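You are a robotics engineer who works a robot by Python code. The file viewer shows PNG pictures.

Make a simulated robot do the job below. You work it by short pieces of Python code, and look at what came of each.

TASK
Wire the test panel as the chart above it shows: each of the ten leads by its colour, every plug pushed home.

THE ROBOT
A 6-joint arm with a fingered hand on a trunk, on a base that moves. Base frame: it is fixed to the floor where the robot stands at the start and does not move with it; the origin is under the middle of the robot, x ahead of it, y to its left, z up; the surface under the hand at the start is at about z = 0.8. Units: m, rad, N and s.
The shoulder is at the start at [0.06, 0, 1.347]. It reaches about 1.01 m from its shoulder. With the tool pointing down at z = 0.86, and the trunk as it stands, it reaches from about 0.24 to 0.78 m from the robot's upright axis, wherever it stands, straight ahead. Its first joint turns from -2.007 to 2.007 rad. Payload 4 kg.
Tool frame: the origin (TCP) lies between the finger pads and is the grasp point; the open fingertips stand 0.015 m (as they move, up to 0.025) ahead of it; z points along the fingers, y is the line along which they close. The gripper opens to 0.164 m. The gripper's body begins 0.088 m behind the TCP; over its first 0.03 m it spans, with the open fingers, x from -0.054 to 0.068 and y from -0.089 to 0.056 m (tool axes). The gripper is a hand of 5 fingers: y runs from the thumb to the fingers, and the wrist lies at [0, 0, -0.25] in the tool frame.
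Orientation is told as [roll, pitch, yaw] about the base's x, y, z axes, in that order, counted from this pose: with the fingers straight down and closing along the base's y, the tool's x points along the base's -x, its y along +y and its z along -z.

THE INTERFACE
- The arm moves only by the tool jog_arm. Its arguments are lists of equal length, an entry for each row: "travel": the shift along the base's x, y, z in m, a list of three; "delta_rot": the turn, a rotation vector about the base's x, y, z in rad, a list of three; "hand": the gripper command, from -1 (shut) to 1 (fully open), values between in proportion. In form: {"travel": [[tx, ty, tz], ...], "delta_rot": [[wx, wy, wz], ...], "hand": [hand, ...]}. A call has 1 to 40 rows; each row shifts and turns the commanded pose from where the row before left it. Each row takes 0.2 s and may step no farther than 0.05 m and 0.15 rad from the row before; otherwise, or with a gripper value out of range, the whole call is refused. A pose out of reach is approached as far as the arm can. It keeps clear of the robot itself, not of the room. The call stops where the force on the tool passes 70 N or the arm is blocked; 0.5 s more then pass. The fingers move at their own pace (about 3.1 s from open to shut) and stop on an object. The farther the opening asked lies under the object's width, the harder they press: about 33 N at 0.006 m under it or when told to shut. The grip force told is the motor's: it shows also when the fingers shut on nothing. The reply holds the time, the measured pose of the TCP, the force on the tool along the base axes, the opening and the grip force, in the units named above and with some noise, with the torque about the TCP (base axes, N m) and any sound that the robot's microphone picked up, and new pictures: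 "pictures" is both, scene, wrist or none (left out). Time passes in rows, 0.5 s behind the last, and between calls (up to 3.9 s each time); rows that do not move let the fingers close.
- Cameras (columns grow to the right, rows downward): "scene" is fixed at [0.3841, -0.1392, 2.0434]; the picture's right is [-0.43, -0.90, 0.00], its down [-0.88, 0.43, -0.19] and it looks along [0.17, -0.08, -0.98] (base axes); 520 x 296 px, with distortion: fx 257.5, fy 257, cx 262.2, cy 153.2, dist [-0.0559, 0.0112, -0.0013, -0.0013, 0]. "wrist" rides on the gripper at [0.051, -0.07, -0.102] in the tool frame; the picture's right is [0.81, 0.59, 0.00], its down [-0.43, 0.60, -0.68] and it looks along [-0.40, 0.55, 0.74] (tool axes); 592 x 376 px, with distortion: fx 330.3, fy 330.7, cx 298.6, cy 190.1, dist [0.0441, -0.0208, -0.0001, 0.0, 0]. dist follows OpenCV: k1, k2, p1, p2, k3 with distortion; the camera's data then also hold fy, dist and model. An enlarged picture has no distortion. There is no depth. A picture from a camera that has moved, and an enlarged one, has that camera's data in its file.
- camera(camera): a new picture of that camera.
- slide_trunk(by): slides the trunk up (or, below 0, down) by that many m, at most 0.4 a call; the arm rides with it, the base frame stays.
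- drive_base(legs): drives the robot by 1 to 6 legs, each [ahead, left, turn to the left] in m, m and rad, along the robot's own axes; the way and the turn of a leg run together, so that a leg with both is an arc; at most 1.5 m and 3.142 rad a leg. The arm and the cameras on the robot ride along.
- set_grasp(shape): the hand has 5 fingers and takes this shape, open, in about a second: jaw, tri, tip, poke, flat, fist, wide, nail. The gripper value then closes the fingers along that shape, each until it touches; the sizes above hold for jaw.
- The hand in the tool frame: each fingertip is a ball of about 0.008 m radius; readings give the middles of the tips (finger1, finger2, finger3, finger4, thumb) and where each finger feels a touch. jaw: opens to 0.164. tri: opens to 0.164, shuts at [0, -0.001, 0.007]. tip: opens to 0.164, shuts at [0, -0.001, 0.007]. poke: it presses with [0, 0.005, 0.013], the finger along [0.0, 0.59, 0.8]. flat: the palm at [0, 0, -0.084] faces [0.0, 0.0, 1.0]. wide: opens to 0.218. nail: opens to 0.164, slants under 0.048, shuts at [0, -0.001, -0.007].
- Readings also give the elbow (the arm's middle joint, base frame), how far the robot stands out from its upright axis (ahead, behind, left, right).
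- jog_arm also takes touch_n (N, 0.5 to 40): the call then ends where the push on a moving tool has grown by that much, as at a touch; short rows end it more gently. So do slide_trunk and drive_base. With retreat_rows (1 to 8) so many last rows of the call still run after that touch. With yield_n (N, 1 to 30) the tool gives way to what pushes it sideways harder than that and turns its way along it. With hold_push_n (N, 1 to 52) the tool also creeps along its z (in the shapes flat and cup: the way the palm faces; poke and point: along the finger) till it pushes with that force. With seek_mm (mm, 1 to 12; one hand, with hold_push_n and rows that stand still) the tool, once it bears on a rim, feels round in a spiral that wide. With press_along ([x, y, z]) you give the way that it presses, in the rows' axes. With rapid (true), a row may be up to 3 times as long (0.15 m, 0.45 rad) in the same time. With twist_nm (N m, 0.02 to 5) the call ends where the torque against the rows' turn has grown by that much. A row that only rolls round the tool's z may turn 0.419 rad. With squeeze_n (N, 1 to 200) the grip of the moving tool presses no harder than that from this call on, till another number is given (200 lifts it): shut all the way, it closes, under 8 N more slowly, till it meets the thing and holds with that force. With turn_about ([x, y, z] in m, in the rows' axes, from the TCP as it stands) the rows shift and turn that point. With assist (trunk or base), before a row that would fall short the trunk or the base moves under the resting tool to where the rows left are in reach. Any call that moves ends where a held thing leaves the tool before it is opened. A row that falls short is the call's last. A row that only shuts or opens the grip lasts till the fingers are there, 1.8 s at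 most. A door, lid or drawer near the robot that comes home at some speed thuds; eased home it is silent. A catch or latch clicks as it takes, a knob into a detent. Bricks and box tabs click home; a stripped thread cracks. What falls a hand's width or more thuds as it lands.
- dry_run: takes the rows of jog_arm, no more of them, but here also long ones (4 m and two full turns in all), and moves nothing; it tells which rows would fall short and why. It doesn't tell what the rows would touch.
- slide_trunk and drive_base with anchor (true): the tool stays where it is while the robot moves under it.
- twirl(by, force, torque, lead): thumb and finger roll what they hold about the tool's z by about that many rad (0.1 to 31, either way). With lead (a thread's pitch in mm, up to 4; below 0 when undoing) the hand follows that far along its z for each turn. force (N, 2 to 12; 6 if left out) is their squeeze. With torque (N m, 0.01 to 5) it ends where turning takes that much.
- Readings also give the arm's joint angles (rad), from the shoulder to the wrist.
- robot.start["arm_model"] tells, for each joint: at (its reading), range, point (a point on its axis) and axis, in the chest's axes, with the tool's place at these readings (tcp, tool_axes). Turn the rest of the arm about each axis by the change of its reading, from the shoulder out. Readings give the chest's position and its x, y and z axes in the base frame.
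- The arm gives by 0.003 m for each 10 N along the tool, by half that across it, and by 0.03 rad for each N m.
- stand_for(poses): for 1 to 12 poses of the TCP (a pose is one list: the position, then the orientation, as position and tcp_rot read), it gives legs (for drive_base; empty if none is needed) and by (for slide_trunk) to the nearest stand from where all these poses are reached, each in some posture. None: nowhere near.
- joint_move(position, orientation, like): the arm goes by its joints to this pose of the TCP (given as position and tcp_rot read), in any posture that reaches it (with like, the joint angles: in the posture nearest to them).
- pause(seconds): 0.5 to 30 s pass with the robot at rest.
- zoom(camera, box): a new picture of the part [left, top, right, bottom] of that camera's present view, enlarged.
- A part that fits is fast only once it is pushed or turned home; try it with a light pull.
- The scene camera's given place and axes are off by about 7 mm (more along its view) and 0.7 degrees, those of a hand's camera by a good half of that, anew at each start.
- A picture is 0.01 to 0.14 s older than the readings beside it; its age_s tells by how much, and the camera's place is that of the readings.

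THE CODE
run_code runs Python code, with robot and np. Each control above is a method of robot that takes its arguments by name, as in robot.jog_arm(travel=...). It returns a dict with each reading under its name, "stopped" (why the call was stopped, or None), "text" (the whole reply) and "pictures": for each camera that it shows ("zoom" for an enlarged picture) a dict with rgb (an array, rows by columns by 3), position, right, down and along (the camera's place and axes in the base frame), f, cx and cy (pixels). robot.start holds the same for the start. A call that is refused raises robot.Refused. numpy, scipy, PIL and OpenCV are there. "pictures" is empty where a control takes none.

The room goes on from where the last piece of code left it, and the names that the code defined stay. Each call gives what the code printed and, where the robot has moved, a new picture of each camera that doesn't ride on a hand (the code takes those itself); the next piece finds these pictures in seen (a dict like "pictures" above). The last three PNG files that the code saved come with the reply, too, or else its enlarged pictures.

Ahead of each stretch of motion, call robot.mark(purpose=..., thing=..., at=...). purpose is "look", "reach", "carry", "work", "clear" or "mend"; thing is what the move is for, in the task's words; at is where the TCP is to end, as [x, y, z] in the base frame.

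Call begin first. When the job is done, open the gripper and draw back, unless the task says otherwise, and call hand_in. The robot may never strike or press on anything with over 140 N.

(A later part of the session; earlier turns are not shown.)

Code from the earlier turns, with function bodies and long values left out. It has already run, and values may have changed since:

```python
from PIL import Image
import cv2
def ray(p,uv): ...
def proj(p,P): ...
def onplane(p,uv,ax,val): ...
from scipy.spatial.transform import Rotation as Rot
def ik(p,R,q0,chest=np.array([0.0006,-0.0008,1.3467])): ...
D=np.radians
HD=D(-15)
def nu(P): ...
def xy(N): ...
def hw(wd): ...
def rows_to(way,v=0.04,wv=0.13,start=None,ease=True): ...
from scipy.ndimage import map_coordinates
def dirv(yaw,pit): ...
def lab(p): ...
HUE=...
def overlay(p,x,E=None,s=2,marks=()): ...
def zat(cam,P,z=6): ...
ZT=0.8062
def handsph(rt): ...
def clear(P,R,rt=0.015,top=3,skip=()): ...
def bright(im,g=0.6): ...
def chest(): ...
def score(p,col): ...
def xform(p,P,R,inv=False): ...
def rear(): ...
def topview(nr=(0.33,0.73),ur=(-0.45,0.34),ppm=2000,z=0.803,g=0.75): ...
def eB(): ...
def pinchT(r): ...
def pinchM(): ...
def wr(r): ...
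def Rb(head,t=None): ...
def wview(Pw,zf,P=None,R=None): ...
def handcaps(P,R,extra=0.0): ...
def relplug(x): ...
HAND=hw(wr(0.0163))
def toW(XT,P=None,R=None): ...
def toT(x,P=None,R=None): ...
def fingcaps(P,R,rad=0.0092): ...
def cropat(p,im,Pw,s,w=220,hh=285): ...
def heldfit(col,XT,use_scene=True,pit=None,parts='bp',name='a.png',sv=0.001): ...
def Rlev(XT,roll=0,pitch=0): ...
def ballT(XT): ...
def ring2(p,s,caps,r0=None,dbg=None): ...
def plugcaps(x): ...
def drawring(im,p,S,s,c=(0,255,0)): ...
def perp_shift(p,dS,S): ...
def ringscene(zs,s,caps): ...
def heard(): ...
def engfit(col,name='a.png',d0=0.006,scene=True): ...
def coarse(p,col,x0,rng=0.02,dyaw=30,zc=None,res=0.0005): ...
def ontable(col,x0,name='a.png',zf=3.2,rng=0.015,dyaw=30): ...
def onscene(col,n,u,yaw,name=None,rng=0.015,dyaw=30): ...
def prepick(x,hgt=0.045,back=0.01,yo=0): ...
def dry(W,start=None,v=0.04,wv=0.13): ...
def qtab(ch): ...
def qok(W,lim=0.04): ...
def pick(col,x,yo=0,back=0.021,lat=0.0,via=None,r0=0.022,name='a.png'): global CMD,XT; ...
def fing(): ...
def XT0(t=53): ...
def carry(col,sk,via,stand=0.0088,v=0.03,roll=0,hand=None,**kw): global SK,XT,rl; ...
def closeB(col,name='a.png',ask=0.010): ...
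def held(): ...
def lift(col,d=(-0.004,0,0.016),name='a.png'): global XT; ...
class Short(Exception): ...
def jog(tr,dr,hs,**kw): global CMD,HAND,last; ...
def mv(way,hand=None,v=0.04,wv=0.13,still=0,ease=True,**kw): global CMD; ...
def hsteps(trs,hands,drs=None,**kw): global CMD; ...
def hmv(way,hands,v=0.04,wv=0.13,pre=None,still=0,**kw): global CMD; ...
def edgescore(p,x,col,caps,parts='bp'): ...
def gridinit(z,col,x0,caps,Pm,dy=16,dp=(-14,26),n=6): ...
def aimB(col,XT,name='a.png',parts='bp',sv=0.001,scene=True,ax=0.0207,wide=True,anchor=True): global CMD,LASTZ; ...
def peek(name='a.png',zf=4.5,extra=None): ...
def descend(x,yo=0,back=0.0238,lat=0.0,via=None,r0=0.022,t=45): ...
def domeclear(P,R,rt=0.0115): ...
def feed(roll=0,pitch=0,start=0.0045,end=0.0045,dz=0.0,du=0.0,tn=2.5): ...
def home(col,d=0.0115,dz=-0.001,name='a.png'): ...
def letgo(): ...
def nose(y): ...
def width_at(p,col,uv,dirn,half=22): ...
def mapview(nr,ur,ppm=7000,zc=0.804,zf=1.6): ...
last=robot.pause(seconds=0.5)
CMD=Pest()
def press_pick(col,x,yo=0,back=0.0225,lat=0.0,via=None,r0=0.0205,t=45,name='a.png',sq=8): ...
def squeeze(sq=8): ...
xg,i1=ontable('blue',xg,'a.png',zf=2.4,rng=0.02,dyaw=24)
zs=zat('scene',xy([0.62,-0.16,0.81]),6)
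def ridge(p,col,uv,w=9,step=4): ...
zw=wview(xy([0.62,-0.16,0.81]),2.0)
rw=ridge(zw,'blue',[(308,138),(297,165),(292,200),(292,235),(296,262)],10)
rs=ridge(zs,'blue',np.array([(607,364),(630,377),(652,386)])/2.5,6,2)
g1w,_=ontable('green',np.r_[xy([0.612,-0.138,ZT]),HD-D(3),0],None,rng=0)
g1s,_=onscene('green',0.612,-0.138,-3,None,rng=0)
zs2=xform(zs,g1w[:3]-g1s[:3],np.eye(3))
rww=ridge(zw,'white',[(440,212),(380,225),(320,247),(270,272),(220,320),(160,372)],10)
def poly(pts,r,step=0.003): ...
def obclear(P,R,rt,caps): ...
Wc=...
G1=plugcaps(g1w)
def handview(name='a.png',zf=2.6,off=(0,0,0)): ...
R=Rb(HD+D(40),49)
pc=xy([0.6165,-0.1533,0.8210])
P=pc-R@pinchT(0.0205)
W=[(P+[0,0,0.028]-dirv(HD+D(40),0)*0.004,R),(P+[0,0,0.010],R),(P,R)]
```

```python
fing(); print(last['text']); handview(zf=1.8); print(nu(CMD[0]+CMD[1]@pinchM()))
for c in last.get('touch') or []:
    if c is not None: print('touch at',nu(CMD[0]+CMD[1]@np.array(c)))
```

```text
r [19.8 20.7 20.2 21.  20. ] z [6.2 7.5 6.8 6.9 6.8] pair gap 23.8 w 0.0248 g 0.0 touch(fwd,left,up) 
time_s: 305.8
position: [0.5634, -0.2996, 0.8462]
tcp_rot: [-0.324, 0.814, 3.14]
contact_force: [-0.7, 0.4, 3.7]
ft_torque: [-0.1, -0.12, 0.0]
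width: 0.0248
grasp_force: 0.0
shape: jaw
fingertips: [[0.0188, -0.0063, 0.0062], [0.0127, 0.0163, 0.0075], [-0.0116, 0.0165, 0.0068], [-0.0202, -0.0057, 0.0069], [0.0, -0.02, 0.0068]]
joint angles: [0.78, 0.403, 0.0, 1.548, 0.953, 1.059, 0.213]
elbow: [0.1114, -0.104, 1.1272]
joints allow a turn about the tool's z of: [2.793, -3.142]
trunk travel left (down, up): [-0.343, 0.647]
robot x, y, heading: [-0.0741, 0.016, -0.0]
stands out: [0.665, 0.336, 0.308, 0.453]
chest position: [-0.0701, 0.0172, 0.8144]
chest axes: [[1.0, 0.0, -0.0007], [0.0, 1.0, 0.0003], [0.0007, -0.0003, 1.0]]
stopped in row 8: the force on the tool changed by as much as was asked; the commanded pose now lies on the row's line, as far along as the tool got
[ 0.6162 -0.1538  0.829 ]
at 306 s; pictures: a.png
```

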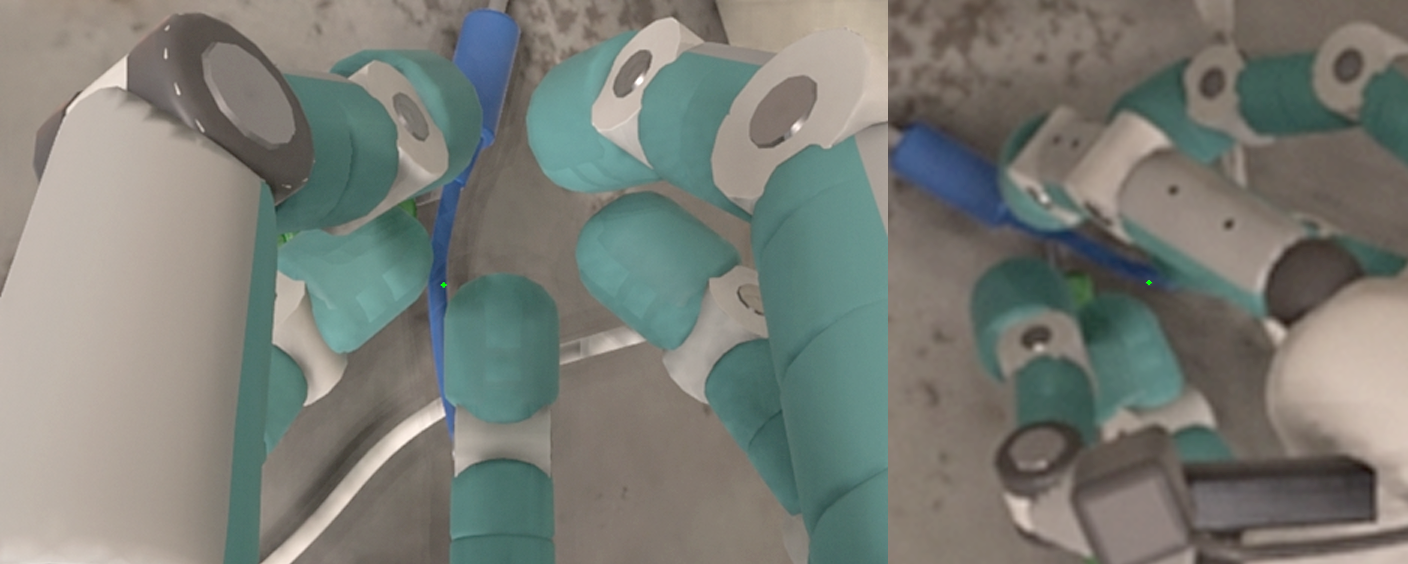

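```python
Pm=CMD[0]+CMD[1]@pinchM(); zw=wview(Pm,1.8); zs=zat('scene',Pm,6)
xb,_=ontable('blue',xg,None,zf=2.2,rng=0); xs,_=onscene('blue',*nu(xb[:3])[:2],np.degrees(xb[3]-HD),None,rng=0); print('scene-wrist',nu(xs[:3]-xb[:3])*1000)
rw=ridge(zw,'blue',np.array([(455,185),(443,235),(437,290),(440,350),(446,400)])/1.5,10)
c=proj(zs,Pm)[0]; rs=ridge(zs,'blue',c+(np.array([(1075,240),(1105,258),(1135,273)])-[1148,282])/4,5,2)
for nm,sh in (('green anchor',g1w[:3]-g1s[:3]),('blue anchor',xb[:3]-xs[:3])):
  zs2=xform(zs,sh,np.eye(3)); print(nm)
  for q in rs[::2]:
    best=min((np.min(np.linalg.norm(np.vstack([rw[:-1]+(rw[1:]-rw[:-1])*t for t in np.linspace(0,1,9)])-proj(zw,onplane(zs2,q[None],2,zz))[0],axis=1)),zz) for zz in np.arange(0.80,0.86,0.0005))
    print(np.round(nu(onplane(zs2,q[None],2,best[1])[0]),4),round(best[0],2))
for zz in (0.81,0.82,0.83): print(zz,np.round(nu(onplane(zw,rw[::5],2,zz))[:,:2],4).tolist())
print(clear(*CMD,0.0205,2))
Image.fromarray(bright(overlay(zs,None,None,2.5),0.8)).save('a.png')
```

```text
blue nu [ 0.649  -0.1242  0.8067] d [-0.3  6.7 -0.2] yaw 48.6 pitch -2.2 [38] 0.38 [0.3 0.1 0.4 0.7 1.5]
blue nu [ 0.6498 -0.1218  0.8065] yaw 47.0 [60] 0.38 [0.2 0.1 0.4 0.5 1.7]
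scene-wrist [ 0.7685  2.4023 -0.1632]
green anchor
[ 0.6298 -0.1433  0.8135] 0.2
[ 0.6276 -0.1458  0.814 ] 0.2
[ 0.6257 -0.1484  0.814 ] 0.25
[ 0.6232 -0.1506  0.817 ] 0.16
[ 0.621  -0.1531  0.818 ] 0.26
blue anchor
[ 0.6294 -0.1449  0.812 ] 0.16
[ 0.6273 -0.1475  0.812 ] 0.07
[ 0.6252 -0.15    0.8135] 0.15
[ 0.6227 -0.1522  0.816 ] 0.13
[ 0.6205 -0.1546  0.8175] 0.24
0.81 [[0.635, -0.1403], [0.6307, -0.1446], [0.6271, -0.1494], [0.6243, -0.1545], [0.6217, -0.1597], [0.6192, -0.165], [0.6172, -0.1705], [0.6154, -0.1761]]
0.82 [[0.6299, -0.1398], [0.6259, -0.1438], [0.6226, -0.1483], [0.62, -0.1531], [0.6175, -0.1579], [0.6152, -0.1629], [0.6133, -0.168], [0.6116, -0.1733]]
0.83 [[0.6249, -0.1392], [0.6212, -0.1429], [0.6181, -0.1471], [0.6156, -0.1516], [0.6133, -0.1561], [0.6112, -0.1607], [0.6094, -0.1656], [0.6078, -0.1704]]
[(2.5, 'plug_spaI', 'f2.1'), (18.8, 'table', 'f4.1')]
at 306 s; pictures: a.png
```

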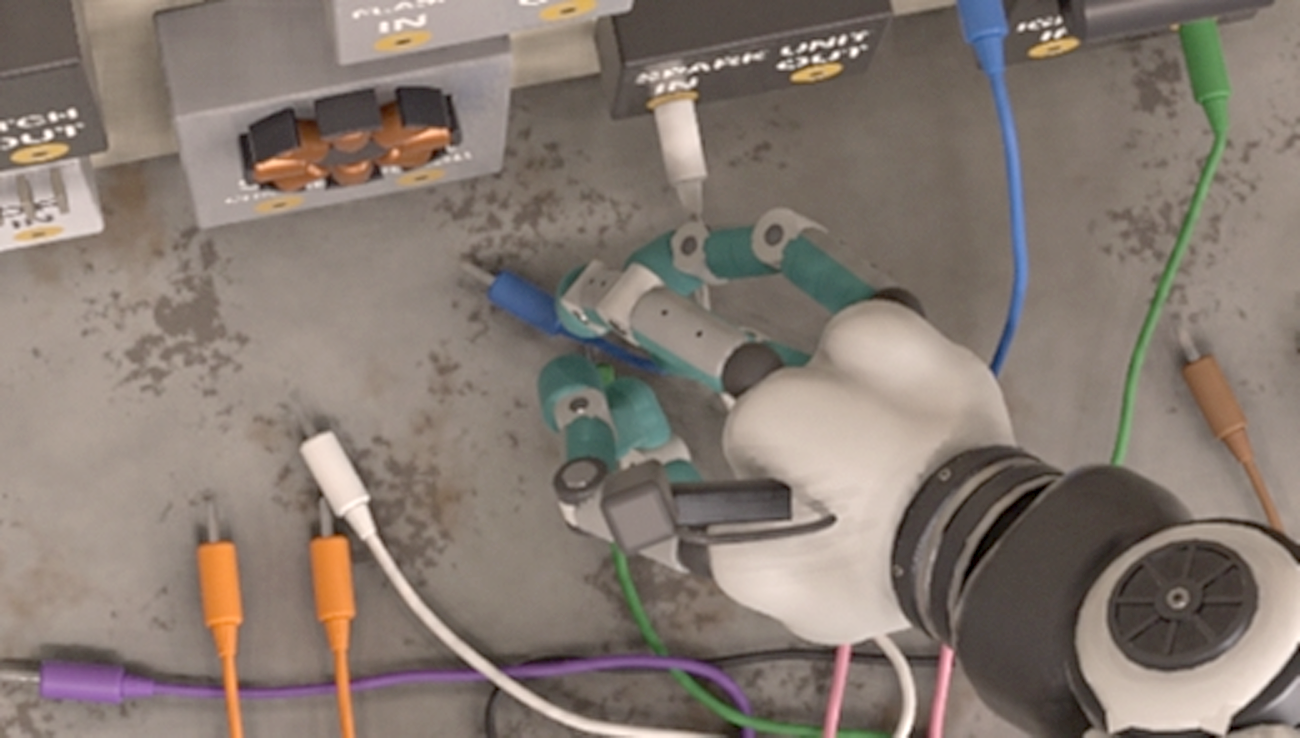

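```python
Wr=poly([(0.668,-0.1746,0.866),(0.656,-0.175,0.866),(0.646,-0.1755,0.863)],0.003,0.002)
print('now',obclear(*CMD,0.0205,Wr))
def Rroll(hd,t,roll): return Rot.from_rotvec(dirv(HD+D(hd),0)*D(roll)).as_matrix()@Rb(HD+D(hd),t)
for pc in [(0.6185,-0.1565,0.8200),(0.616,-0.161,0.8220)]:
  for hd in (38,46):
    for t in (42,49):
      for ro in (-15,-22,-30):
        R=Rroll(hd,t,ro); P=xy(pc)-R@pinchT(0.0205); q,e=ik(P,R,np.array(last['joint angles']),chest())
        print(pc,hd,t,ro,[c[:2] for c in clear(P,R,0.0205,2)],'g1',obclear(P,R,0.0205,G1),'root',obclear(P,R,0.0205,Wr),np.round(q[[1,5]],2))
```

```text
now (-9.6, 'f2.1')
(0.6185, -0.1565, 0.82) 38 42 -15 [(3.3, 'plug_spaI'), (7.1, 'table')] g1 (-2.3, 'f4.0') root (-6.6, 'f2.1') [0.3  0.77]
(0.6185, -0.1565, 0.82) 38 42 -22 [(4.4, 'table'), (6.4, 'plug_spaI')] g1 (-3.1, 'f4.0') root (-2.6, 'f2.1') [0.25 0.64]
(0.6185, -0.1565, 0.82) 38 42 -30 [(1.5, 'table'), (11.0, 'plug_spaI')] g1 (-3.8, 'f4.0') root (3.6, 'f2.1') [0.2 0.5]
(0.6185, -0.1565, 0.82) 38 49 -15 [(4.5, 'table'), (6.5, 'plug_spaI')] g1 (-2.3, 'f4.0') root (-5.4, 'f2.1') [0.3 0.8]
(0.6185, -0.1565, 0.82) 38 49 -22 [(2.0, 'table'), (9.6, 'plug_spaI')] g1 (-3.1, 'f4.0') root (-1.3, 'f2.1') [0.26 0.7 ]
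(0.6185, -0.1565, 0.82) 38 49 -30 [(-0.9, 'table'), (13.8, 'plug_spaI')] g1 (-3.8, 'f4.0') root (4.8, 'f2.1') [0.22 0.6 ]
(0.6185, -0.1565, 0.82) 46 42 -15 [(1.4, 'plug_spaI'), (7.1, 'table')] g1 (-1.4, 'f4.0') root (-7.4, 'f2.1') [0.35 0.9 ]
(0.6185, -0.1565, 0.82) 46 42 -22 [(4.4, 'table'), (5.6, 'plug_spaI')] g1 (-2.2, 'f4.0') root (-0.9, 'f2.1') [0.29 0.78]
(0.6185, -0.1565, 0.82) 46 42 -30 [(1.5, 'table'), (11.2, 'plug_spaI')] g1 (-2.9, 'f4.0') root (5.1, 'f2.1') [0.24 0.65]
(0.6185, -0.1565, 0.82) 46 49 -15 [(4.3, 'plug_spaI'), (4.5, 'table')] g1 (-1.4, 'f4.0') root (-5.8, 'f2.1') [0.36 0.95]
(0.6185, -0.1565, 0.82) 46 49 -22 [(2.0, 'table'), (8.1, 'plug_spaI')] g1 (-2.2, 'f4.0') root (-1.1, 'f2.1') [0.32 0.85]
(0.6185, -0.1565, 0.82) 46 49 -30 [(-0.9, 'table'), (13.3, 'plug_spaI')] g1 (-2.8, 'f4.0') root (5.3, 'f2.1') [0.27 0.75]
(0.616, -0.161, 0.822) 38 42 -15 [(5.7, 'plug_spaI'), (9.1, 'table')] g1 (2.4, 'f4.0') root (-6.6, 'f2.1') [0.3  0.78]
(0.616, -0.161, 0.822) 38 42 -22 [(6.4, 'table'), (8.8, 'plug_spaI')] g1 (1.7, 'f4.0') root (-3.0, 'f2.1') [0.25 0.65]
(0.616, -0.161, 0.822) 38 42 -30 [(3.5, 'table'), (12.7, 'plug_spaI')] g1 (1.3, 'f4.0') root (3.0, 'f2.1') [0.2  0.51]
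(0.616, -0.161, 0.822) 38 49 -15 [(6.5, 'table'), (9.0, 'plug_spaI')] g1 (2.4, 'f4.0') root (-3.2, 'f2.1') [0.3  0.81]
(0.616, -0.161, 0.822) 38 49 -22 [(4.0, 'table'), (12.1, 'plug_spaI')] g1 (1.7, 'f4.0') root (-0.1, 'f2.1') [0.26 0.71]
(0.616, -0.161, 0.822) 38 49 -30 [(1.1, 'table'), (16.0, 'plug_spaI')] g1 (1.3, 'f4.0') root (5.2, 'f2.1') [0.22 0.61]
(0.616, -0.161, 0.822) 46 42 -15 [(3.9, 'plug_spaI'), (9.1, 'table')] g1 (3.3, 'f4.0') root (-7.5, 'f2.1') [0.35 0.91]
(0.616, -0.161, 0.822) 46 42 -22 [(6.4, 'table'), (7.5, 'plug_spaI')] g1 (2.6, 'f4.0') root (-2.7, 'f2.1') [0.29 0.79]
(0.616, -0.161, 0.822) 46 42 -30 [(3.5, 'table'), (12.3, 'plug_spaI')] g1 (2.1, 'f4.0') root (3.8, 'f2.1') [0.24 0.66]
(0.616, -0.161, 0.822) 46 49 -15 [(6.5, 'table'), (6.8, 'plug_spaI')] g1 (3.3, 'f4.0') root (-5.7, 'f2.1') [0.36 0.95]
(0.616, -0.161, 0.822) 46 49 -22 [(4.0, 'table'), (10.5, 'plug_spaI')] g1 (2.6, 'f4.0') root (-1.1, 'f2.1') [0.31 0.86]
(0.616, -0.161, 0.822) 46 49 -30 [(1.1, 'table'), (15.0, 'plug_spaI')] g1 (2.2, 'f4.0') root (5.1, 'f2.1') [0.27 0.76]
at 306 s; pictures: none, as the robot has not moved
```

```python
R=Rroll(46,44,-23); pc=xy([0.6172,-0.1585,0.8205]); P=pc-R@pinchT(0.0205)
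Rm=Rroll(43,46.5,-13); Pmid=xy([0.6165,-0.156,0.8265])-Rm@pinchT(0.0205)
hmv([(Pmid,Rm),(P,R)],[HAND],v=0.006,wv=0.08,still=1,touch_n=8); fing(); zw,zs=handview(zf=1.8); print(nu(CMD[0]+CMD[1]@pinchM()))
```

```text
t 307.5 nu [ 0.6158 -0.149   0.8332] err [-1.7 -0.1 -2.5] F [ 0.3 -0.3  1. ] stop None [] q [0.733, 0.29, 0.0, 1.73, 0.972, 0.791, -0.161]
r [19.8 19.1 21.2 21.  20. ] z [6.2 5.5 6.5 6.9 6.8] pair gap 24.0 w 0.0248 g 0.1 touch(fwd,left,up) 
[ 0.6161 -0.1594  0.8191]
at 308 s; pictures: scene, a.png
```

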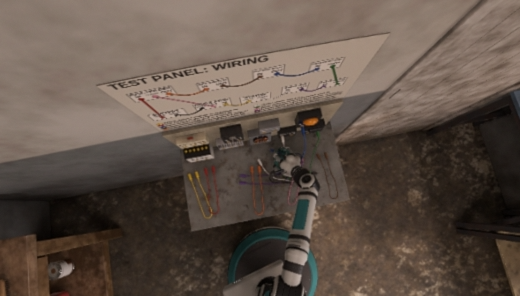

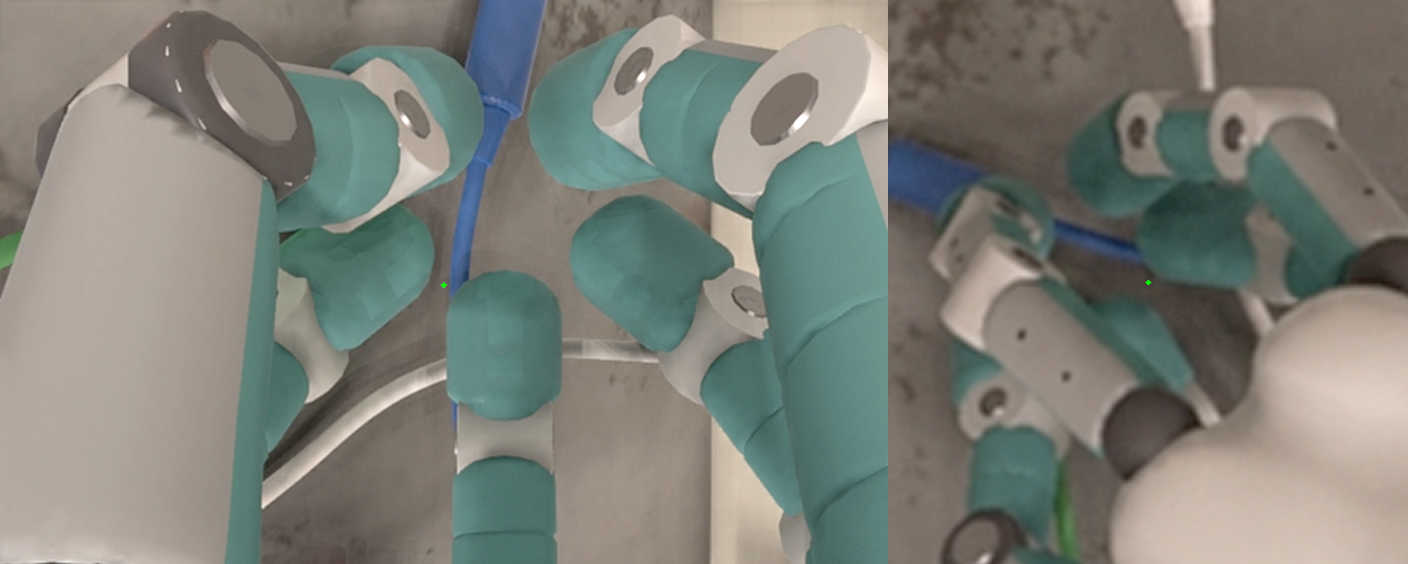

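```python
def tri_ridge(zw,rw,zs2,rs,zr=(0.80,0.86)):
    dense=np.vstack([rw[:-1]+(rw[1:]-rw[:-1])*t for t in np.linspace(0,1,9)]); out=[]
    for q in rs:
        best=min((np.min(np.linalg.norm(dense-proj(zw,onplane(zs2,q[None],2,zz))[0],axis=1)),zz) for zz in np.arange(*zr,0.0005))
        out.append(onplane(zs2,q[None],2,best[1])[0]); print(np.round(nu(out[-1]),4),round(best[0],2))
    return np.array(out)
Pm=CMD[0]+CMD[1]@pinchM()
rw=ridge(zw,'blue',np.array([(479,170),(467,215),(459,270),(455,290)])/1.5,10)
c=proj(zs,Pm)[0]; rs=ridge(zs,'blue',c+(np.array([(1062,232),(1100,243),(1136,252)])-[1148,282])/4,5,2)
C=tri_ridge(zw,rw,xform(zs,xy([-0.0003,-0.0013,0]),np.eye(3)),rs[::2])
xb,_=ontable('blue',xb,None,zf=2.2,rng=0)
res=[]
for hd in (46,52,58,64):
  for t in (30,35,40,45):
    for ro in (-15,-20,-25,-30,-35):
        R=Rroll(hd,t,ro); P=xy([0.6215,-0.1615,0.8150])-R@pinchT(0.0215); cl=dict((k,v) for v,k,_ in clear(P,R,0.0215,8)); a,b=obclear(P,R,0.0215,G1)[0],obclear(P,R,0.0215,Wr)[0]
        res.append((min(cl['table']+1.5,a+1.5,b+6,cl['plug_spaI']),hd,t,ro,cl['table'],a,b,cl['plug_spaI'],cl.get('spa')))
for r in sorted(res)[::-1][:14]: print(r)
```

```text
[ 0.6304 -0.1464  0.8135] 0.03
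[ 0.6288 -0.1492  0.814 ] 0.51
[ 0.6268 -0.1518  0.8145] 0.13
[ 0.6253 -0.1547  0.815 ] 0.45
[ 0.6237 -0.1574  0.8155] 0.09
blue nu [ 0.6476 -0.1247  0.807 ] d [-1.4 -0.5  0.3] yaw 61.7 pitch -3.1 [58] 0.2 [0.3 0.2 0.3 1.4 1.4]
(0.2, 46, 35, -25, 0.4, -0.8, -5.1, 0.2, 36.5)
(0.19999999999999996, 58, 40, -25, -1.3, -1.0, -2.5, 2.8, 38.1)
(0.19999999999999996, 52, 40, -25, -1.3, -0.4, -4.2, 2.0, 38.3)
(0.19999999999999996, 52, 35, -25, 0.4, -1.3, -3.0, 1.1, 36.3)
(0.19999999999999996, 46, 40, -25, -1.3, -0.8, -5.4, 1.9, 38.8)
(0.0, 64, 45, -20, -1.1, 1.7, -6.0, -0.0, 36.3)
(0.0, 64, 40, -25, -1.3, -1.5, -0.6, 3.3, 38.2)
(-0.3999999999999999, 58, 35, -25, 0.4, -1.9, -0.7, 1.9, 36.3)
(-0.6000000000000001, 52, 30, -25, 0.6, -2.1, -1.3, 0.0, 34.2)
(-0.8, 46, 30, -25, 0.6, -1.7, -3.8, -0.8, 34.3)
(-0.8999999999999999, 46, 35, -30, -1.6, -2.4, -0.7, 3.7, 39.3)
(-1.1, 64, 40, -20, 0.7, 0.5, -3.4, -1.1, 34.8)
(-1.1, 64, 35, -25, 0.4, -2.6, 1.7, 2.6, 36.6)
(-1.1, 58, 40, -20, 0.7, 1.0, -5.9, -1.1, 34.9)
at 308 s; pictures: 1131_zoom.png
```

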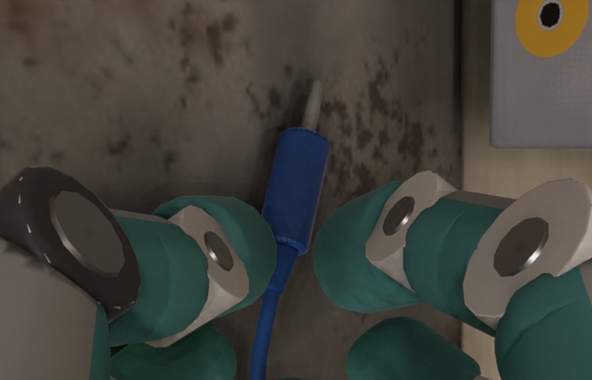

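```python
w1s,_=onscene('white',0.603,-0.05,12,None,rng=0.006); W1=plugcaps(w1s)+poly([(0.59,-0.053,0.806),(0.572,-0.059,0.804),(0.553,-0.069,0.804),(0.533,-0.087,0.807),(0.517,-0.105,0.806)],0.0022)
for pc in [(0.62,-0.09),(0.63,-0.085),(0.635,-0.075),(0.635,-0.09),(0.64,-0.08)]:
  for hd in (35,50,62):
    R=Rroll(hd,42,0); P=xy([*pc,0.8085])-R@pinchT(0.0205); q,e=ik(P,R,np.array(last['joint angles']),chest())
    print(pc,hd,clear(P,R,0.0205,1,skip=('table',)),'g1',obclear(P,R,0.0205,G1),'w1',obclear(P,R,0.0205,W1),np.round(q[[1,5]],2))
R=Rroll(61,39,-24); pc=xy([0.6216,-0.1615,0.8165]); P=pc-R@pinchT(0.0215)
hmv([(P,R)],[hw(0.0285)],v=0.005,wv=0.08,still=1,touch_n=8); fing(); zw,zs=handview(zf=1.8); print(nu(CMD[0]+CMD[1]@pinchM()))
```

```text
white nu [ 0.6065 -0.0492  0.8065] yaw 18.4 [74] 0.16 [0.2 0.1 0.4 0.4 1.7]
(0.62, -0.09) 35 [(24.5, 'plug_spaI', 'f2.2')] g1 (-4.0, 'f3.1') w1 (10.5, 'f5.0') [0.34 0.88]
(0.62, -0.09) 50 [(23.5, 'sta', 'f2.2')] g1 (-4.2, 'f3.1') w1 (9.0, 'f5.0') [0.44 1.11]
(0.62, -0.09) 62 [(16.0, 'sta', 'f2.2')] g1 (-2.7, 'f3.1') w1 (8.7, 'f5.0') [0.54 1.29]
(0.63, -0.085) 35 [(20.1, 'sta', 'f2.1')] g1 (-0.9, 'f3.1') w1 (10.1, 'f4.1') [0.36 0.88]
(0.63, -0.085) 50 [(13.0, 'sta', 'f2.2')] g1 (-1.0, 'f3.1') w1 (8.7, 'f5.0') [0.46 1.11]
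(0.63, -0.085) 62 [(6.0, 'sta', 'f2.2')] g1 (3.3, 'f3.1') w1 (7.8, 'f5.0') [0.56 1.29]
(0.635, -0.075) 35 [(15.1, 'sta', 'f2.1')] g1 (2.7, 'f3.2') w1 (2.2, 'f4.1') [0.36 0.87]
(0.635, -0.075) 50 [(8.0, 'sta', 'f2.2')] g1 (2.4, 'f3.2') w1 (7.7, 'f4.0') [0.47 1.1 ]
(0.635, -0.075) 62 [(1.0, 'sta', 'f2.2')] g1 (6.5, 'f3.2') w1 (5.3, 'f5.0') [0.56 1.28]
(0.635, -0.09) 35 [(15.1, 'sta', 'f2.1')] g1 (-3.0, 'f3.1') w1 (16.1, 'f4.1') [0.38 0.89]
(0.635, -0.09) 50 [(8.9, 'sta', 'f2.2')] g1 (0.3, 'f3.1') w1 (14.0, 'f5.0') [0.48 1.12]
(0.635, -0.09) 62 [(1.0, 'sta', 'f2.2')] g1 (2.2, 'f3.1') w1 (12.6, 'f5.0') [0.58 1.3 ]
(0.64, -0.08) 35 [(10.1, 'sta', 'f2.1')] g1 (1.1, 'f3.2') w1 (8.4, 'f4.1') [0.38 0.88]
(0.64, -0.08) 50 [(3.0, 'sta', 'f2.2')] g1 (3.5, 'f3.2') w1 (11.4, 'f5.0') [0.49 1.11]
(0.64, -0.08) 62 [(-4.0, 'sta', 'f2.2')] g1 (6.7, 'f3.2') w1 (9.6, 'f5.0') [0.58 1.29]
t 309.0 nu [ 0.6207 -0.1509  0.8313] err [ 0.5 -0.6 -0.2] F [-0.6  0.5 -1. ] stop None [] q [0.745, 0.384, 0.0, 1.571, 0.857, 0.972, -0.248]
r [23.5 22.  22.8 22.3 21.7] z [6.9 7.6 6.1 6.7 7.1] pair gap 26.4 w 0.0283 g 0.1 touch(fwd,left,up) 
[ 0.6215 -0.1628  0.8164]
at 309 s; pictures: scene, a.png
```

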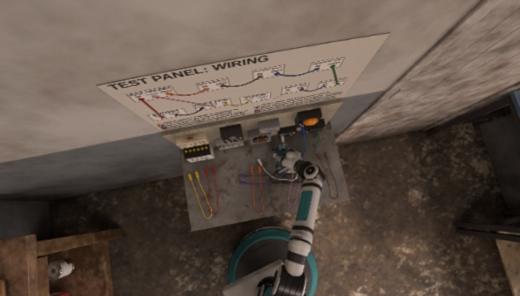

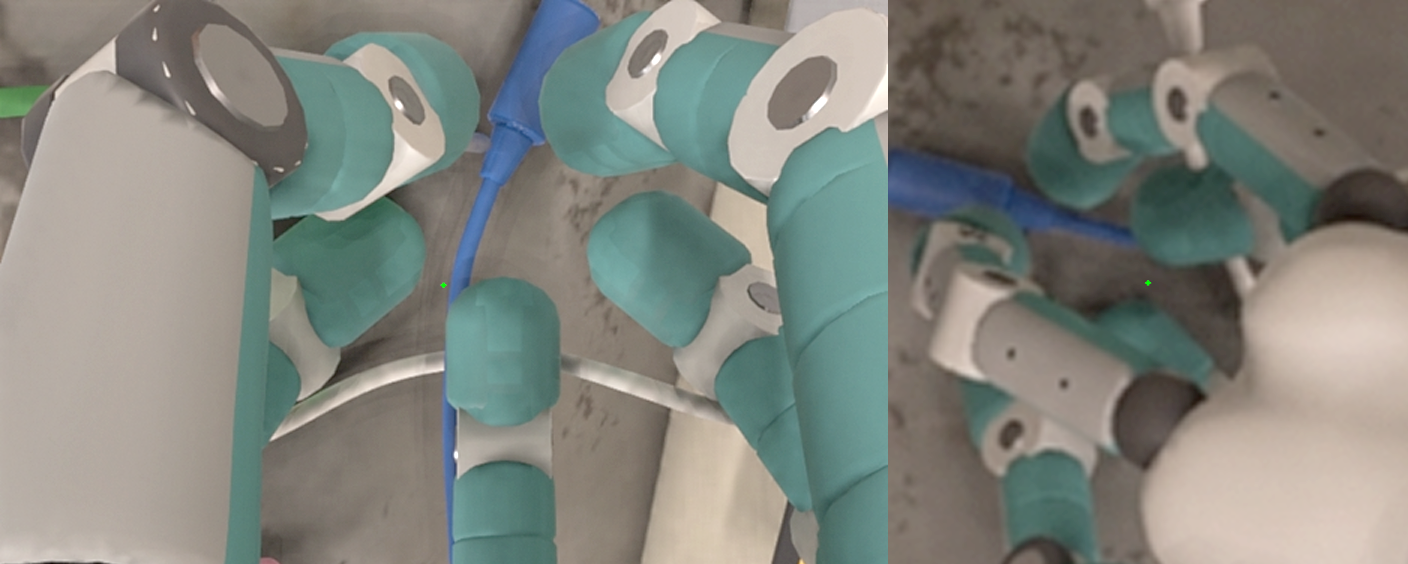

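```python
Pm=CMD[0]+CMD[1]@pinchM()
rw=ridge(zw,'blue',np.array([(489,188),(472,230),(461,270),(456,290)])/1.5,10)
c=proj(zs,Pm)[0]; rs=ridge(zs,'blue',c+(np.array([(1070,222),(1100,230),(1130,238)])-[1148,282])/4,5,2)
C=tri_ridge(zw,rw,xform(zs,xy([-0.0003,-0.0013,0]),np.eye(3)),rs[::2])
xb,_=ontable('blue',xb,None,zf=2.2,rng=0.012); xs,_=onscene('blue',*nu(xb[:3])[:2],np.degrees(xb[3]-HD),None,rng=0)
for pc in [(0.628,-0.165,0.811),(0.6235,-0.16,0.815)]:
 for hd in (65,75):
  for t in (15,22,30):
    for ro in (0,-10):
        R=Rroll(hd,t,ro); P=xy(pc)-R@pinchT(0.023); q,e=ik(P,R,np.array(last['joint angles']),chest())
        print(pc,hd,t,ro,clear(P,R,0.023,2,skip=('table',)),'g1',obclear(P,R,0.023,G1),'root',obclear(P,R,0.023,Wr),np.round(q[[1,5]],2))
Image.fromarray(topview((0.45,0.72),(-0.38,0.0),3000)).save('a.png')
```

```text
[ 0.6382 -0.1521  0.806 ] 0.48
[ 0.6369 -0.1551  0.8065] 0.08
[ 0.6353 -0.158   0.807 ] 0.21
[ 0.6335 -0.1607  0.808 ] 0.15
blue nu [ 0.6495 -0.1271  0.8065] d [ 1.8 -2.4 -0.5] yaw 63.4 pitch -0.8 [53] 0.12 [0.3 0.1 0.4 1.5 1.5]
blue nu [ 0.6504 -0.1267  0.8066] yaw 64.4 [57] 0.47 [0.2 0.1 0.4 0.6 1.6]
(0.628, -0.165, 0.811) 65 15 0 [(-9.6, 'plug_spaI', 'f2.2'), (-3.2, 'spa', 'f2.2')] g1 (-3.0, 'f5.0') root (2.9, 'f2.2') [0.69 1.46]
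(0.628, -0.165, 0.811) 65 15 -10 [(-5.3, 'plug_spaI', 'f2.2'), (6.0, 'spa', 'f2.2')] g1 (-6.2, 'f5.0') root (1.4, 'f2.2') [0.53 1.19]
(0.628, -0.165, 0.811) 65 22 0 [(-11.5, 'plug_spaI', 'f2.2'), (-0.4, 'spa', 'f2.2')] g1 (-0.7, 'f5.0') root (-0.5, 'f2.2') [0.68 1.45]
(0.628, -0.165, 0.811) 65 22 -10 [(-8.5, 'plug_spaI', 'f2.2'), (9.2, 'spa', 'f2.2')] g1 (-4.2, 'f5.0') root (-4.2, 'f2.1') [0.53 1.2 ]
(0.628, -0.165, 0.811) 65 30 0 [(-11.5, 'plug_spaI', 'f2.2'), (3.0, 'spa', 'f2.2')] g1 (2.0, 'f5.0') root (-4.0, 'f2.1') [0.68 1.44]
(0.628, -0.165, 0.811) 65 30 -10 [(-10.5, 'plug_spaI', 'f2.1'), (12.8, 'spa', 'f2.2')] g1 (-1.7, 'f5.0') root (-9.2, 'f2.1') [0.54 1.22]
(0.628, -0.165, 0.811) 75 15 0 [(-2.6, 'spa', 'f2.2'), (-1.9, 'plug_spaI', 'f2.2')] g1 (-4.1, 'f5.0') root (7.5, 'f2.2') [0.73 1.53]
(0.628, -0.165, 0.811) 75 15 -10 [(2.9, 'plug_spaI', 'f2.2'), (7.2, 'spa', 'f2.2')] g1 (-7.7, 'f5.0') root (7.9, 'f2.2') [0.56 1.26]
(0.628, -0.165, 0.811) 75 22 0 [(-6.2, 'plug_spaI', 'f2.2'), (-2.8, 'plug_lampI', 'wrist')] g1 (-1.5, 'f5.0') root (3.1, 'f2.2') [0.74 1.55]
(0.628, -0.165, 0.811) 75 22 -10 [(-2.9, 'plug_spaI', 'f2.2'), (9.3, 'spa', 'f2.2')] g1 (-5.2, 'f5.0') root (2.8, 'f2.2') [0.58 1.29]
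(0.628, -0.165, 0.811) 75 30 0 [(-11.5, 'plug_spaI', 'f2.2'), (-0.3, 'plug_lampI', 'wrist')] g1 (1.6, 'f5.0') root (-1.4, 'f2.2') [0.76 1.57]
(0.628, -0.165, 0.811) 75 30 -10 [(-6.9, 'plug_spaI', 'f2.1'), (11.6, 'spa', 'f2.2')] g1 (-2.3, 'f5.0') root (-3.3, 'f2.1') [0.61 1.35]
(0.6235, -0.16, 0.815) 65 15 0 [(-4.6, 'plug_spaI', 'f2.2'), (1.3, 'spa', 'f2.2')] g1 (1.9, 'f4.0') root (3.4, 'f2.2') [0.67 1.45]
(0.6235, -0.16, 0.815) 65 15 -10 [(0.6, 'plug_spaI', 'f2.2'), (10.5, 'spa', 'f2.2')] g1 (-0.3, 'f5.0') root (5.6, 'f2.1') [0.51 1.19]
(0.6235, -0.16, 0.815) 65 22 0 [(-10.6, 'plug_spaI', 'f2.2'), (4.1, 'spa', 'f2.2')] g1 (2.0, 'f4.0') root (-1.9, 'f2.2') [0.66 1.44]
(0.6235, -0.16, 0.815) 65 22 -10 [(-2.8, 'plug_spaI', 'f2.1'), (13.7, 'spa', 'f2.2')] g1 (1.0, 'f4.0') root (1.3, 'f2.1') [0.51 1.19]
(0.6235, -0.16, 0.815) 65 30 0 [(-11.1, 'plug_spaI', 'f2.2'), (7.5, 'spa', 'f2.2')] g1 (2.0, 'f4.0') root (-8.2, 'f2.1') [0.66 1.44]
(0.6235, -0.16, 0.815) 65 30 -10 [(-8.5, 'plug_spaI', 'f2.1'), (17.3, 'spa', 'f2.2')] g1 (1.0, 'f4.0') root (-2.8, 'f2.1') [0.52 1.22]
(0.6235, -0.16, 0.815) 75 15 0 [(2.5, 'spa', 'f2.2'), (4.5, 'plug_spaI', 'f2.2')] g1 (1.2, 'f5.0') root (11.2, 'f2.2') [0.7  1.52]
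(0.6235, -0.16, 0.815) 75 15 -10 [(8.5, 'plug_spaI', 'f2.2'), (12.6, 'spa', 'f2.2')] g1 (-2.0, 'f5.0') root (12.4, 'f3.1') [0.54 1.25]
(0.6235, -0.16, 0.815) 75 22 0 [(-1.2, 'plug_spaI', 'f2.2'), (3.6, 'spa', 'f2.2')] g1 (3.5, 'f5.0') root (5.2, 'f2.2') [0.71 1.54]
(0.6235, -0.16, 0.815) 75 22 -10 [(3.3, 'plug_spaI', 'f2.2'), (13.8, 'spa', 'f2.2')] g1 (0.0, 'f5.0') root (8.5, 'f2.1') [0.56 1.29]
(0.6235, -0.16, 0.815) 75 30 0 [(-8.8, 'plug_spaI', 'f2.2'), (4.2, 'plug_lampI', 'wrist')] g1 (4.1, 'f4.0') root (-1.1, 'f2.2') [0.73 1.57]
(0.6235, -0.16, 0.815) 75 30 -10 [(-1.8, 'plug_spaI', 'f2.1'), (16.1, 'spa', 'f2.2')] g1 (2.3, 'f5.0') root (3.0, 'f2.1') [0.59 1.34]
at 309 s; pictures: a.png
```

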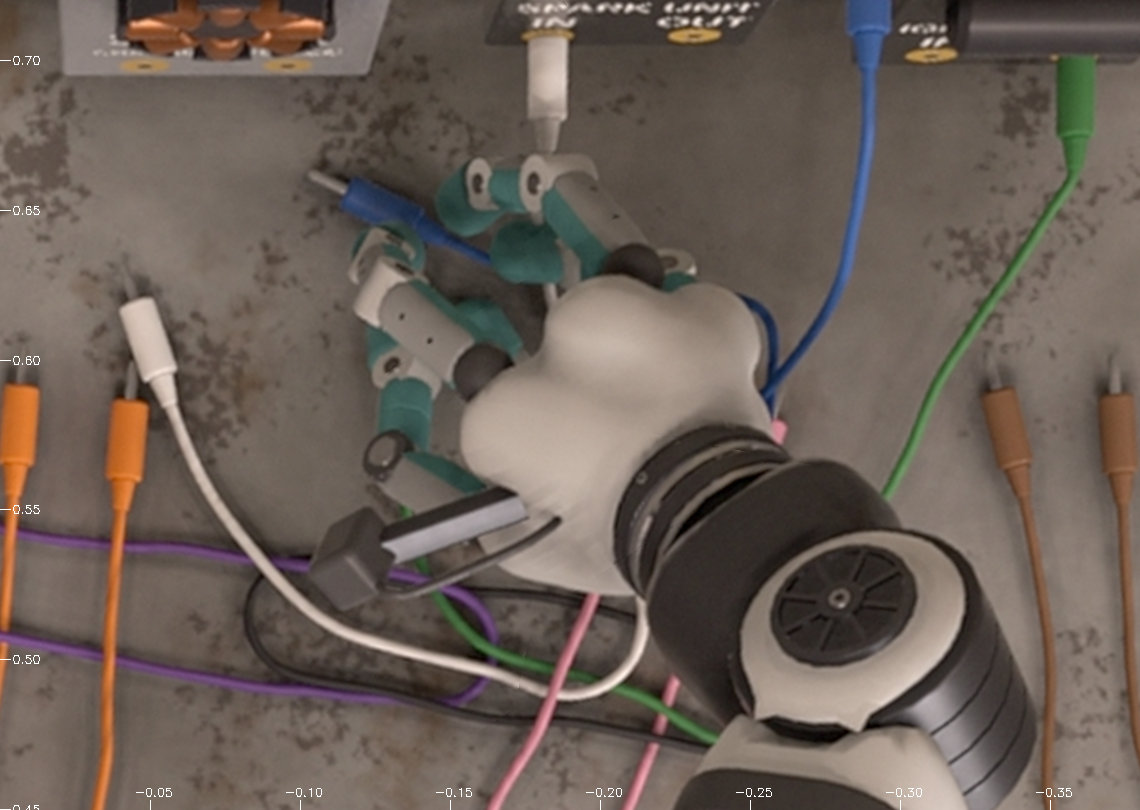

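```python
r_=0.024
def PP(pc,hd,t,ro,r=0.0205): R=Rroll(hd,t,ro); return xy(pc)-R@pinchT(r),R
W=[PP((0.624,-0.161,0.821),68,28,-24,r_),PP((0.6255,-0.161,0.821),73,20,-19,r_),PP((0.6265,-0.1605,0.820),74,18,-11,r_)]
for P,R in rows_to(W,0.005,0.1,start=CMD)[2]: print(clear(P,R,r_,2),obclear(P,R,r_,G1),obclear(P,R,r_,Wr))
if qok(W):
    hmv(W,[hw(wr(r_))],v=0.005,wv=0.1,still=1,touch_n=6); fing(); zw,zs=handview(zf=1.8); print(nu(CMD[0]+CMD[1]@pinchM()))
```

```text
[(-0.4, 'plug_spaI', 'f2.1'), (1.3, 'table', 'f4.1')] (0.9, 'f5.0') (0.7, 'f2.1')
[(2.3, 'plug_spaI', 'f2.1'), (4.4, 'table', 'f4.0')] (2.2, 'f5.0') (6.1, 'f2.1')
[(5.5, 'plug_spaI', 'f2.1'), (6.4, 'table', 'f4.0')] (2.8, 'f5.0') (10.1, 'f2.1')
[(7.0, 'table', 'f4.0'), (7.8, 'plug_spaI', 'f2.1')] (2.2, 'f5.0') (12.1, 'f3.1')
[(7.6, 'table', 'f4.0'), (9.1, 'plug_spaI', 'f2.1')] (2.5, 'f5.0') (10.9, 'f3.1')
[(8.1, 'table', 'f4.0'), (8.5, 'plug_spaI', 'f2.1')] (3.3, 'f5.0') (10.6, 'f3.1')
[(8.2, 'plug_spaI', 'f2.1'), (8.3, 'table', 'f4.0')] (3.6, 'f5.0') (10.7, 'f3.1')
t 311.0 nu [ 0.6285 -0.1443  0.8322] err [-0.1 -0.1 -0.2] F [-0.8  0.1  1.2] stop None [] q [0.616, 0.536, 0.0, 1.206, 0.347, 1.257, 0.113]
r [24.7 24.  23.2 23.1 23.9] z [6.7 7.7 5.1 6.8 7.5] pair gap 27.4 w 0.0315 g 0.0 touch(fwd,left,up) 
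[ 0.6261 -0.1601  0.8211]
at 311 s; pictures: scene, a.png
```

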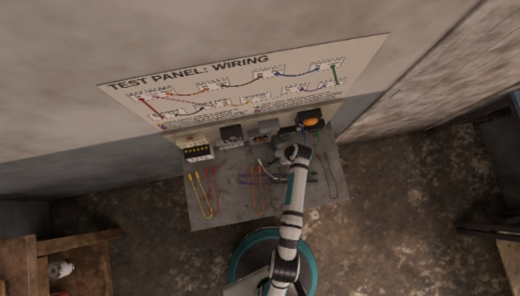

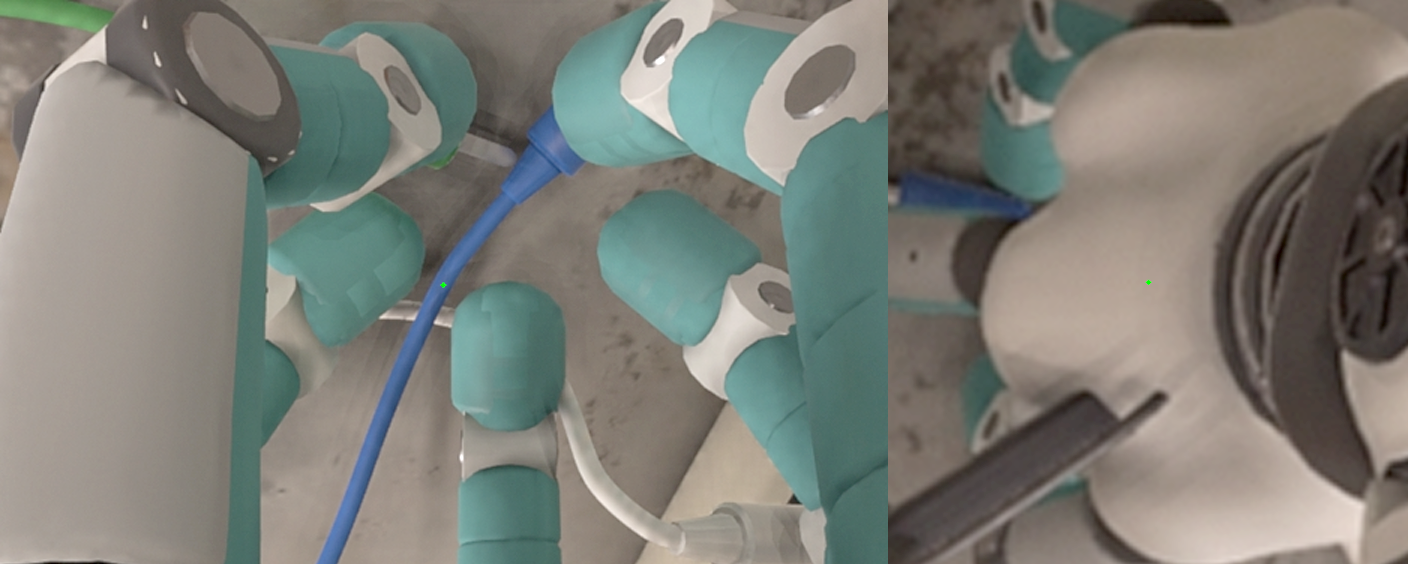

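```python
def widths(p,col,uv,w=30,step=10):
    L_=lab(p); uv=ridge(p,col,uv,w,step); uv=ridge(p,col,uv,w,step); S=(L_[...,1:]@HUE[col]).astype(np.float32) if col in HUE else score(p,col)
    T=np.gradient(uv,axis=0); T/=np.linalg.norm(T,axis=1)[:,None]; N=np.c_[-T[:,1],T[:,0]]; g=np.arange(-w,w+.1,0.1); out=[]
    for c,n in zip(uv,N):
        q=c+g[:,None]*n; v=map_coordinates(S,[q[:,1],q[:,0]],order=1,mode='nearest'); dv=np.gradient(cv2.GaussianBlur(v[None],(0,0),8)[0]); i,j=dv[:len(g)//2].argmax(),len(g)//2+dv[len(g)//2:].argmin()
        r=ray(p,np.array([c+n*g[i],c+n*g[j]])); r/=np.linalg.norm(r,axis=1)[:,None]; out.append((r.mean(0)/np.linalg.norm(r.mean(0)),np.arccos(r[0]@r[1])))
    return out
Pm=CMD[0]+CMD[1]@pinchM(); z3=wview(Pm,2.6); sc=2.6/1.8/1.5; c=proj(z3,Pm)[0]
pl=c+(np.array([(500,208),(465,250),(440,290),(410,350),(385,410),(365,460)])-[443,285])*sc
Wd=widths(z3,'blue',pl,22,14)
xb2,i1=ontable('blue',np.r_[xy([0.648,-0.130,ZT]),HD+D(55),0],None,zf=2.2,rng=0.012); print(nu(xb2[:3]-dirv(*xb2[3:5])*0.0225))
for d,a in Wd: 
    X=z3['position']+d*0.0021/np.sin(a/2); print(np.round(nu(X),4),round(a*1000,2), np.round(nu(z3['position']+d*(0.81-z3['position'][2])/d[2]),4))
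Image.fromarray(np.hstack([i1,bright(overlay(z3,None,None,1.5),0.8)])).save('a.png'); print(nu(z3['position']))
```

```text
blue nu [ 0.6461 -0.1356  0.8063] d [-1.9 -5.6  0.1] yaw 61.1 pitch -0.7 [23] 0.67 [0.9 1.  0.4 1.4 1.6]
[ 0.6353 -0.1553  0.8066]
[ 0.6538 -0.1614  0.7797] 20.93 [ 0.6373 -0.1488  0.81  ]
[ 0.6508 -0.163   0.783 ] 21.3 [ 0.6363 -0.1513  0.81  ]
[ 0.6502 -0.1665  0.7819] 21.1 [ 0.6353 -0.1537  0.81  ]
[ 0.6482 -0.1688  0.7834] 21.23 [ 0.6343 -0.1563  0.81  ]
[ 0.6458 -0.1707  0.7858] 21.47 [ 0.6333 -0.1588  0.81  ]
[ 0.6444 -0.1735  0.7866] 21.48 [ 0.6325 -0.1615  0.81  ]
[ 0.6446 -0.1776  0.7849] 21.14 [ 0.6319 -0.1643  0.81  ]
[ 0.6435 -0.1805  0.7859] 21.13 [ 0.6314 -0.1672  0.81  ]
[ 0.643  -0.1839  0.7861] 21.01 [ 0.631  -0.1701  0.81  ]
[ 0.6447 -0.19    0.7818] 20.3 [ 0.6307 -0.1731  0.81  ]
[ 0.6403 -0.1886  0.79  ] 21.21 [ 0.6304 -0.1762  0.81  ]
[ 0.6399 -0.1921  0.7902] 21.07 [ 0.6301 -0.1793  0.81  ]
[ 0.6386 -0.1944  0.7922] 21.16 [ 0.6299 -0.1825  0.81  ]
[ 0.6382 -0.1979  0.7925] 21.01 [ 0.6297 -0.1858  0.81  ]
[ 0.6387 -0.2026  0.7912] 20.62 [ 0.6295 -0.1891  0.81  ]
[ 0.6375 -0.2049  0.7932] 20.69 [ 0.6294 -0.1925  0.81  ]
[ 0.6368 -0.2078  0.7944] 20.64 [ 0.6292 -0.1959  0.81  ]
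[ 0.6373 -0.2128  0.7931] 20.25 [ 0.6291 -0.1994  0.81  ]
[ 0.6366 -0.2157  0.7944] 20.19 [ 0.6291 -0.203   0.81  ]
[ 0.6356 -0.218   0.7965] 20.24 [ 0.629  -0.2066  0.81  ]
[ 0.5636 -0.0924  0.9451]
at 311 s; pictures: a.png
```

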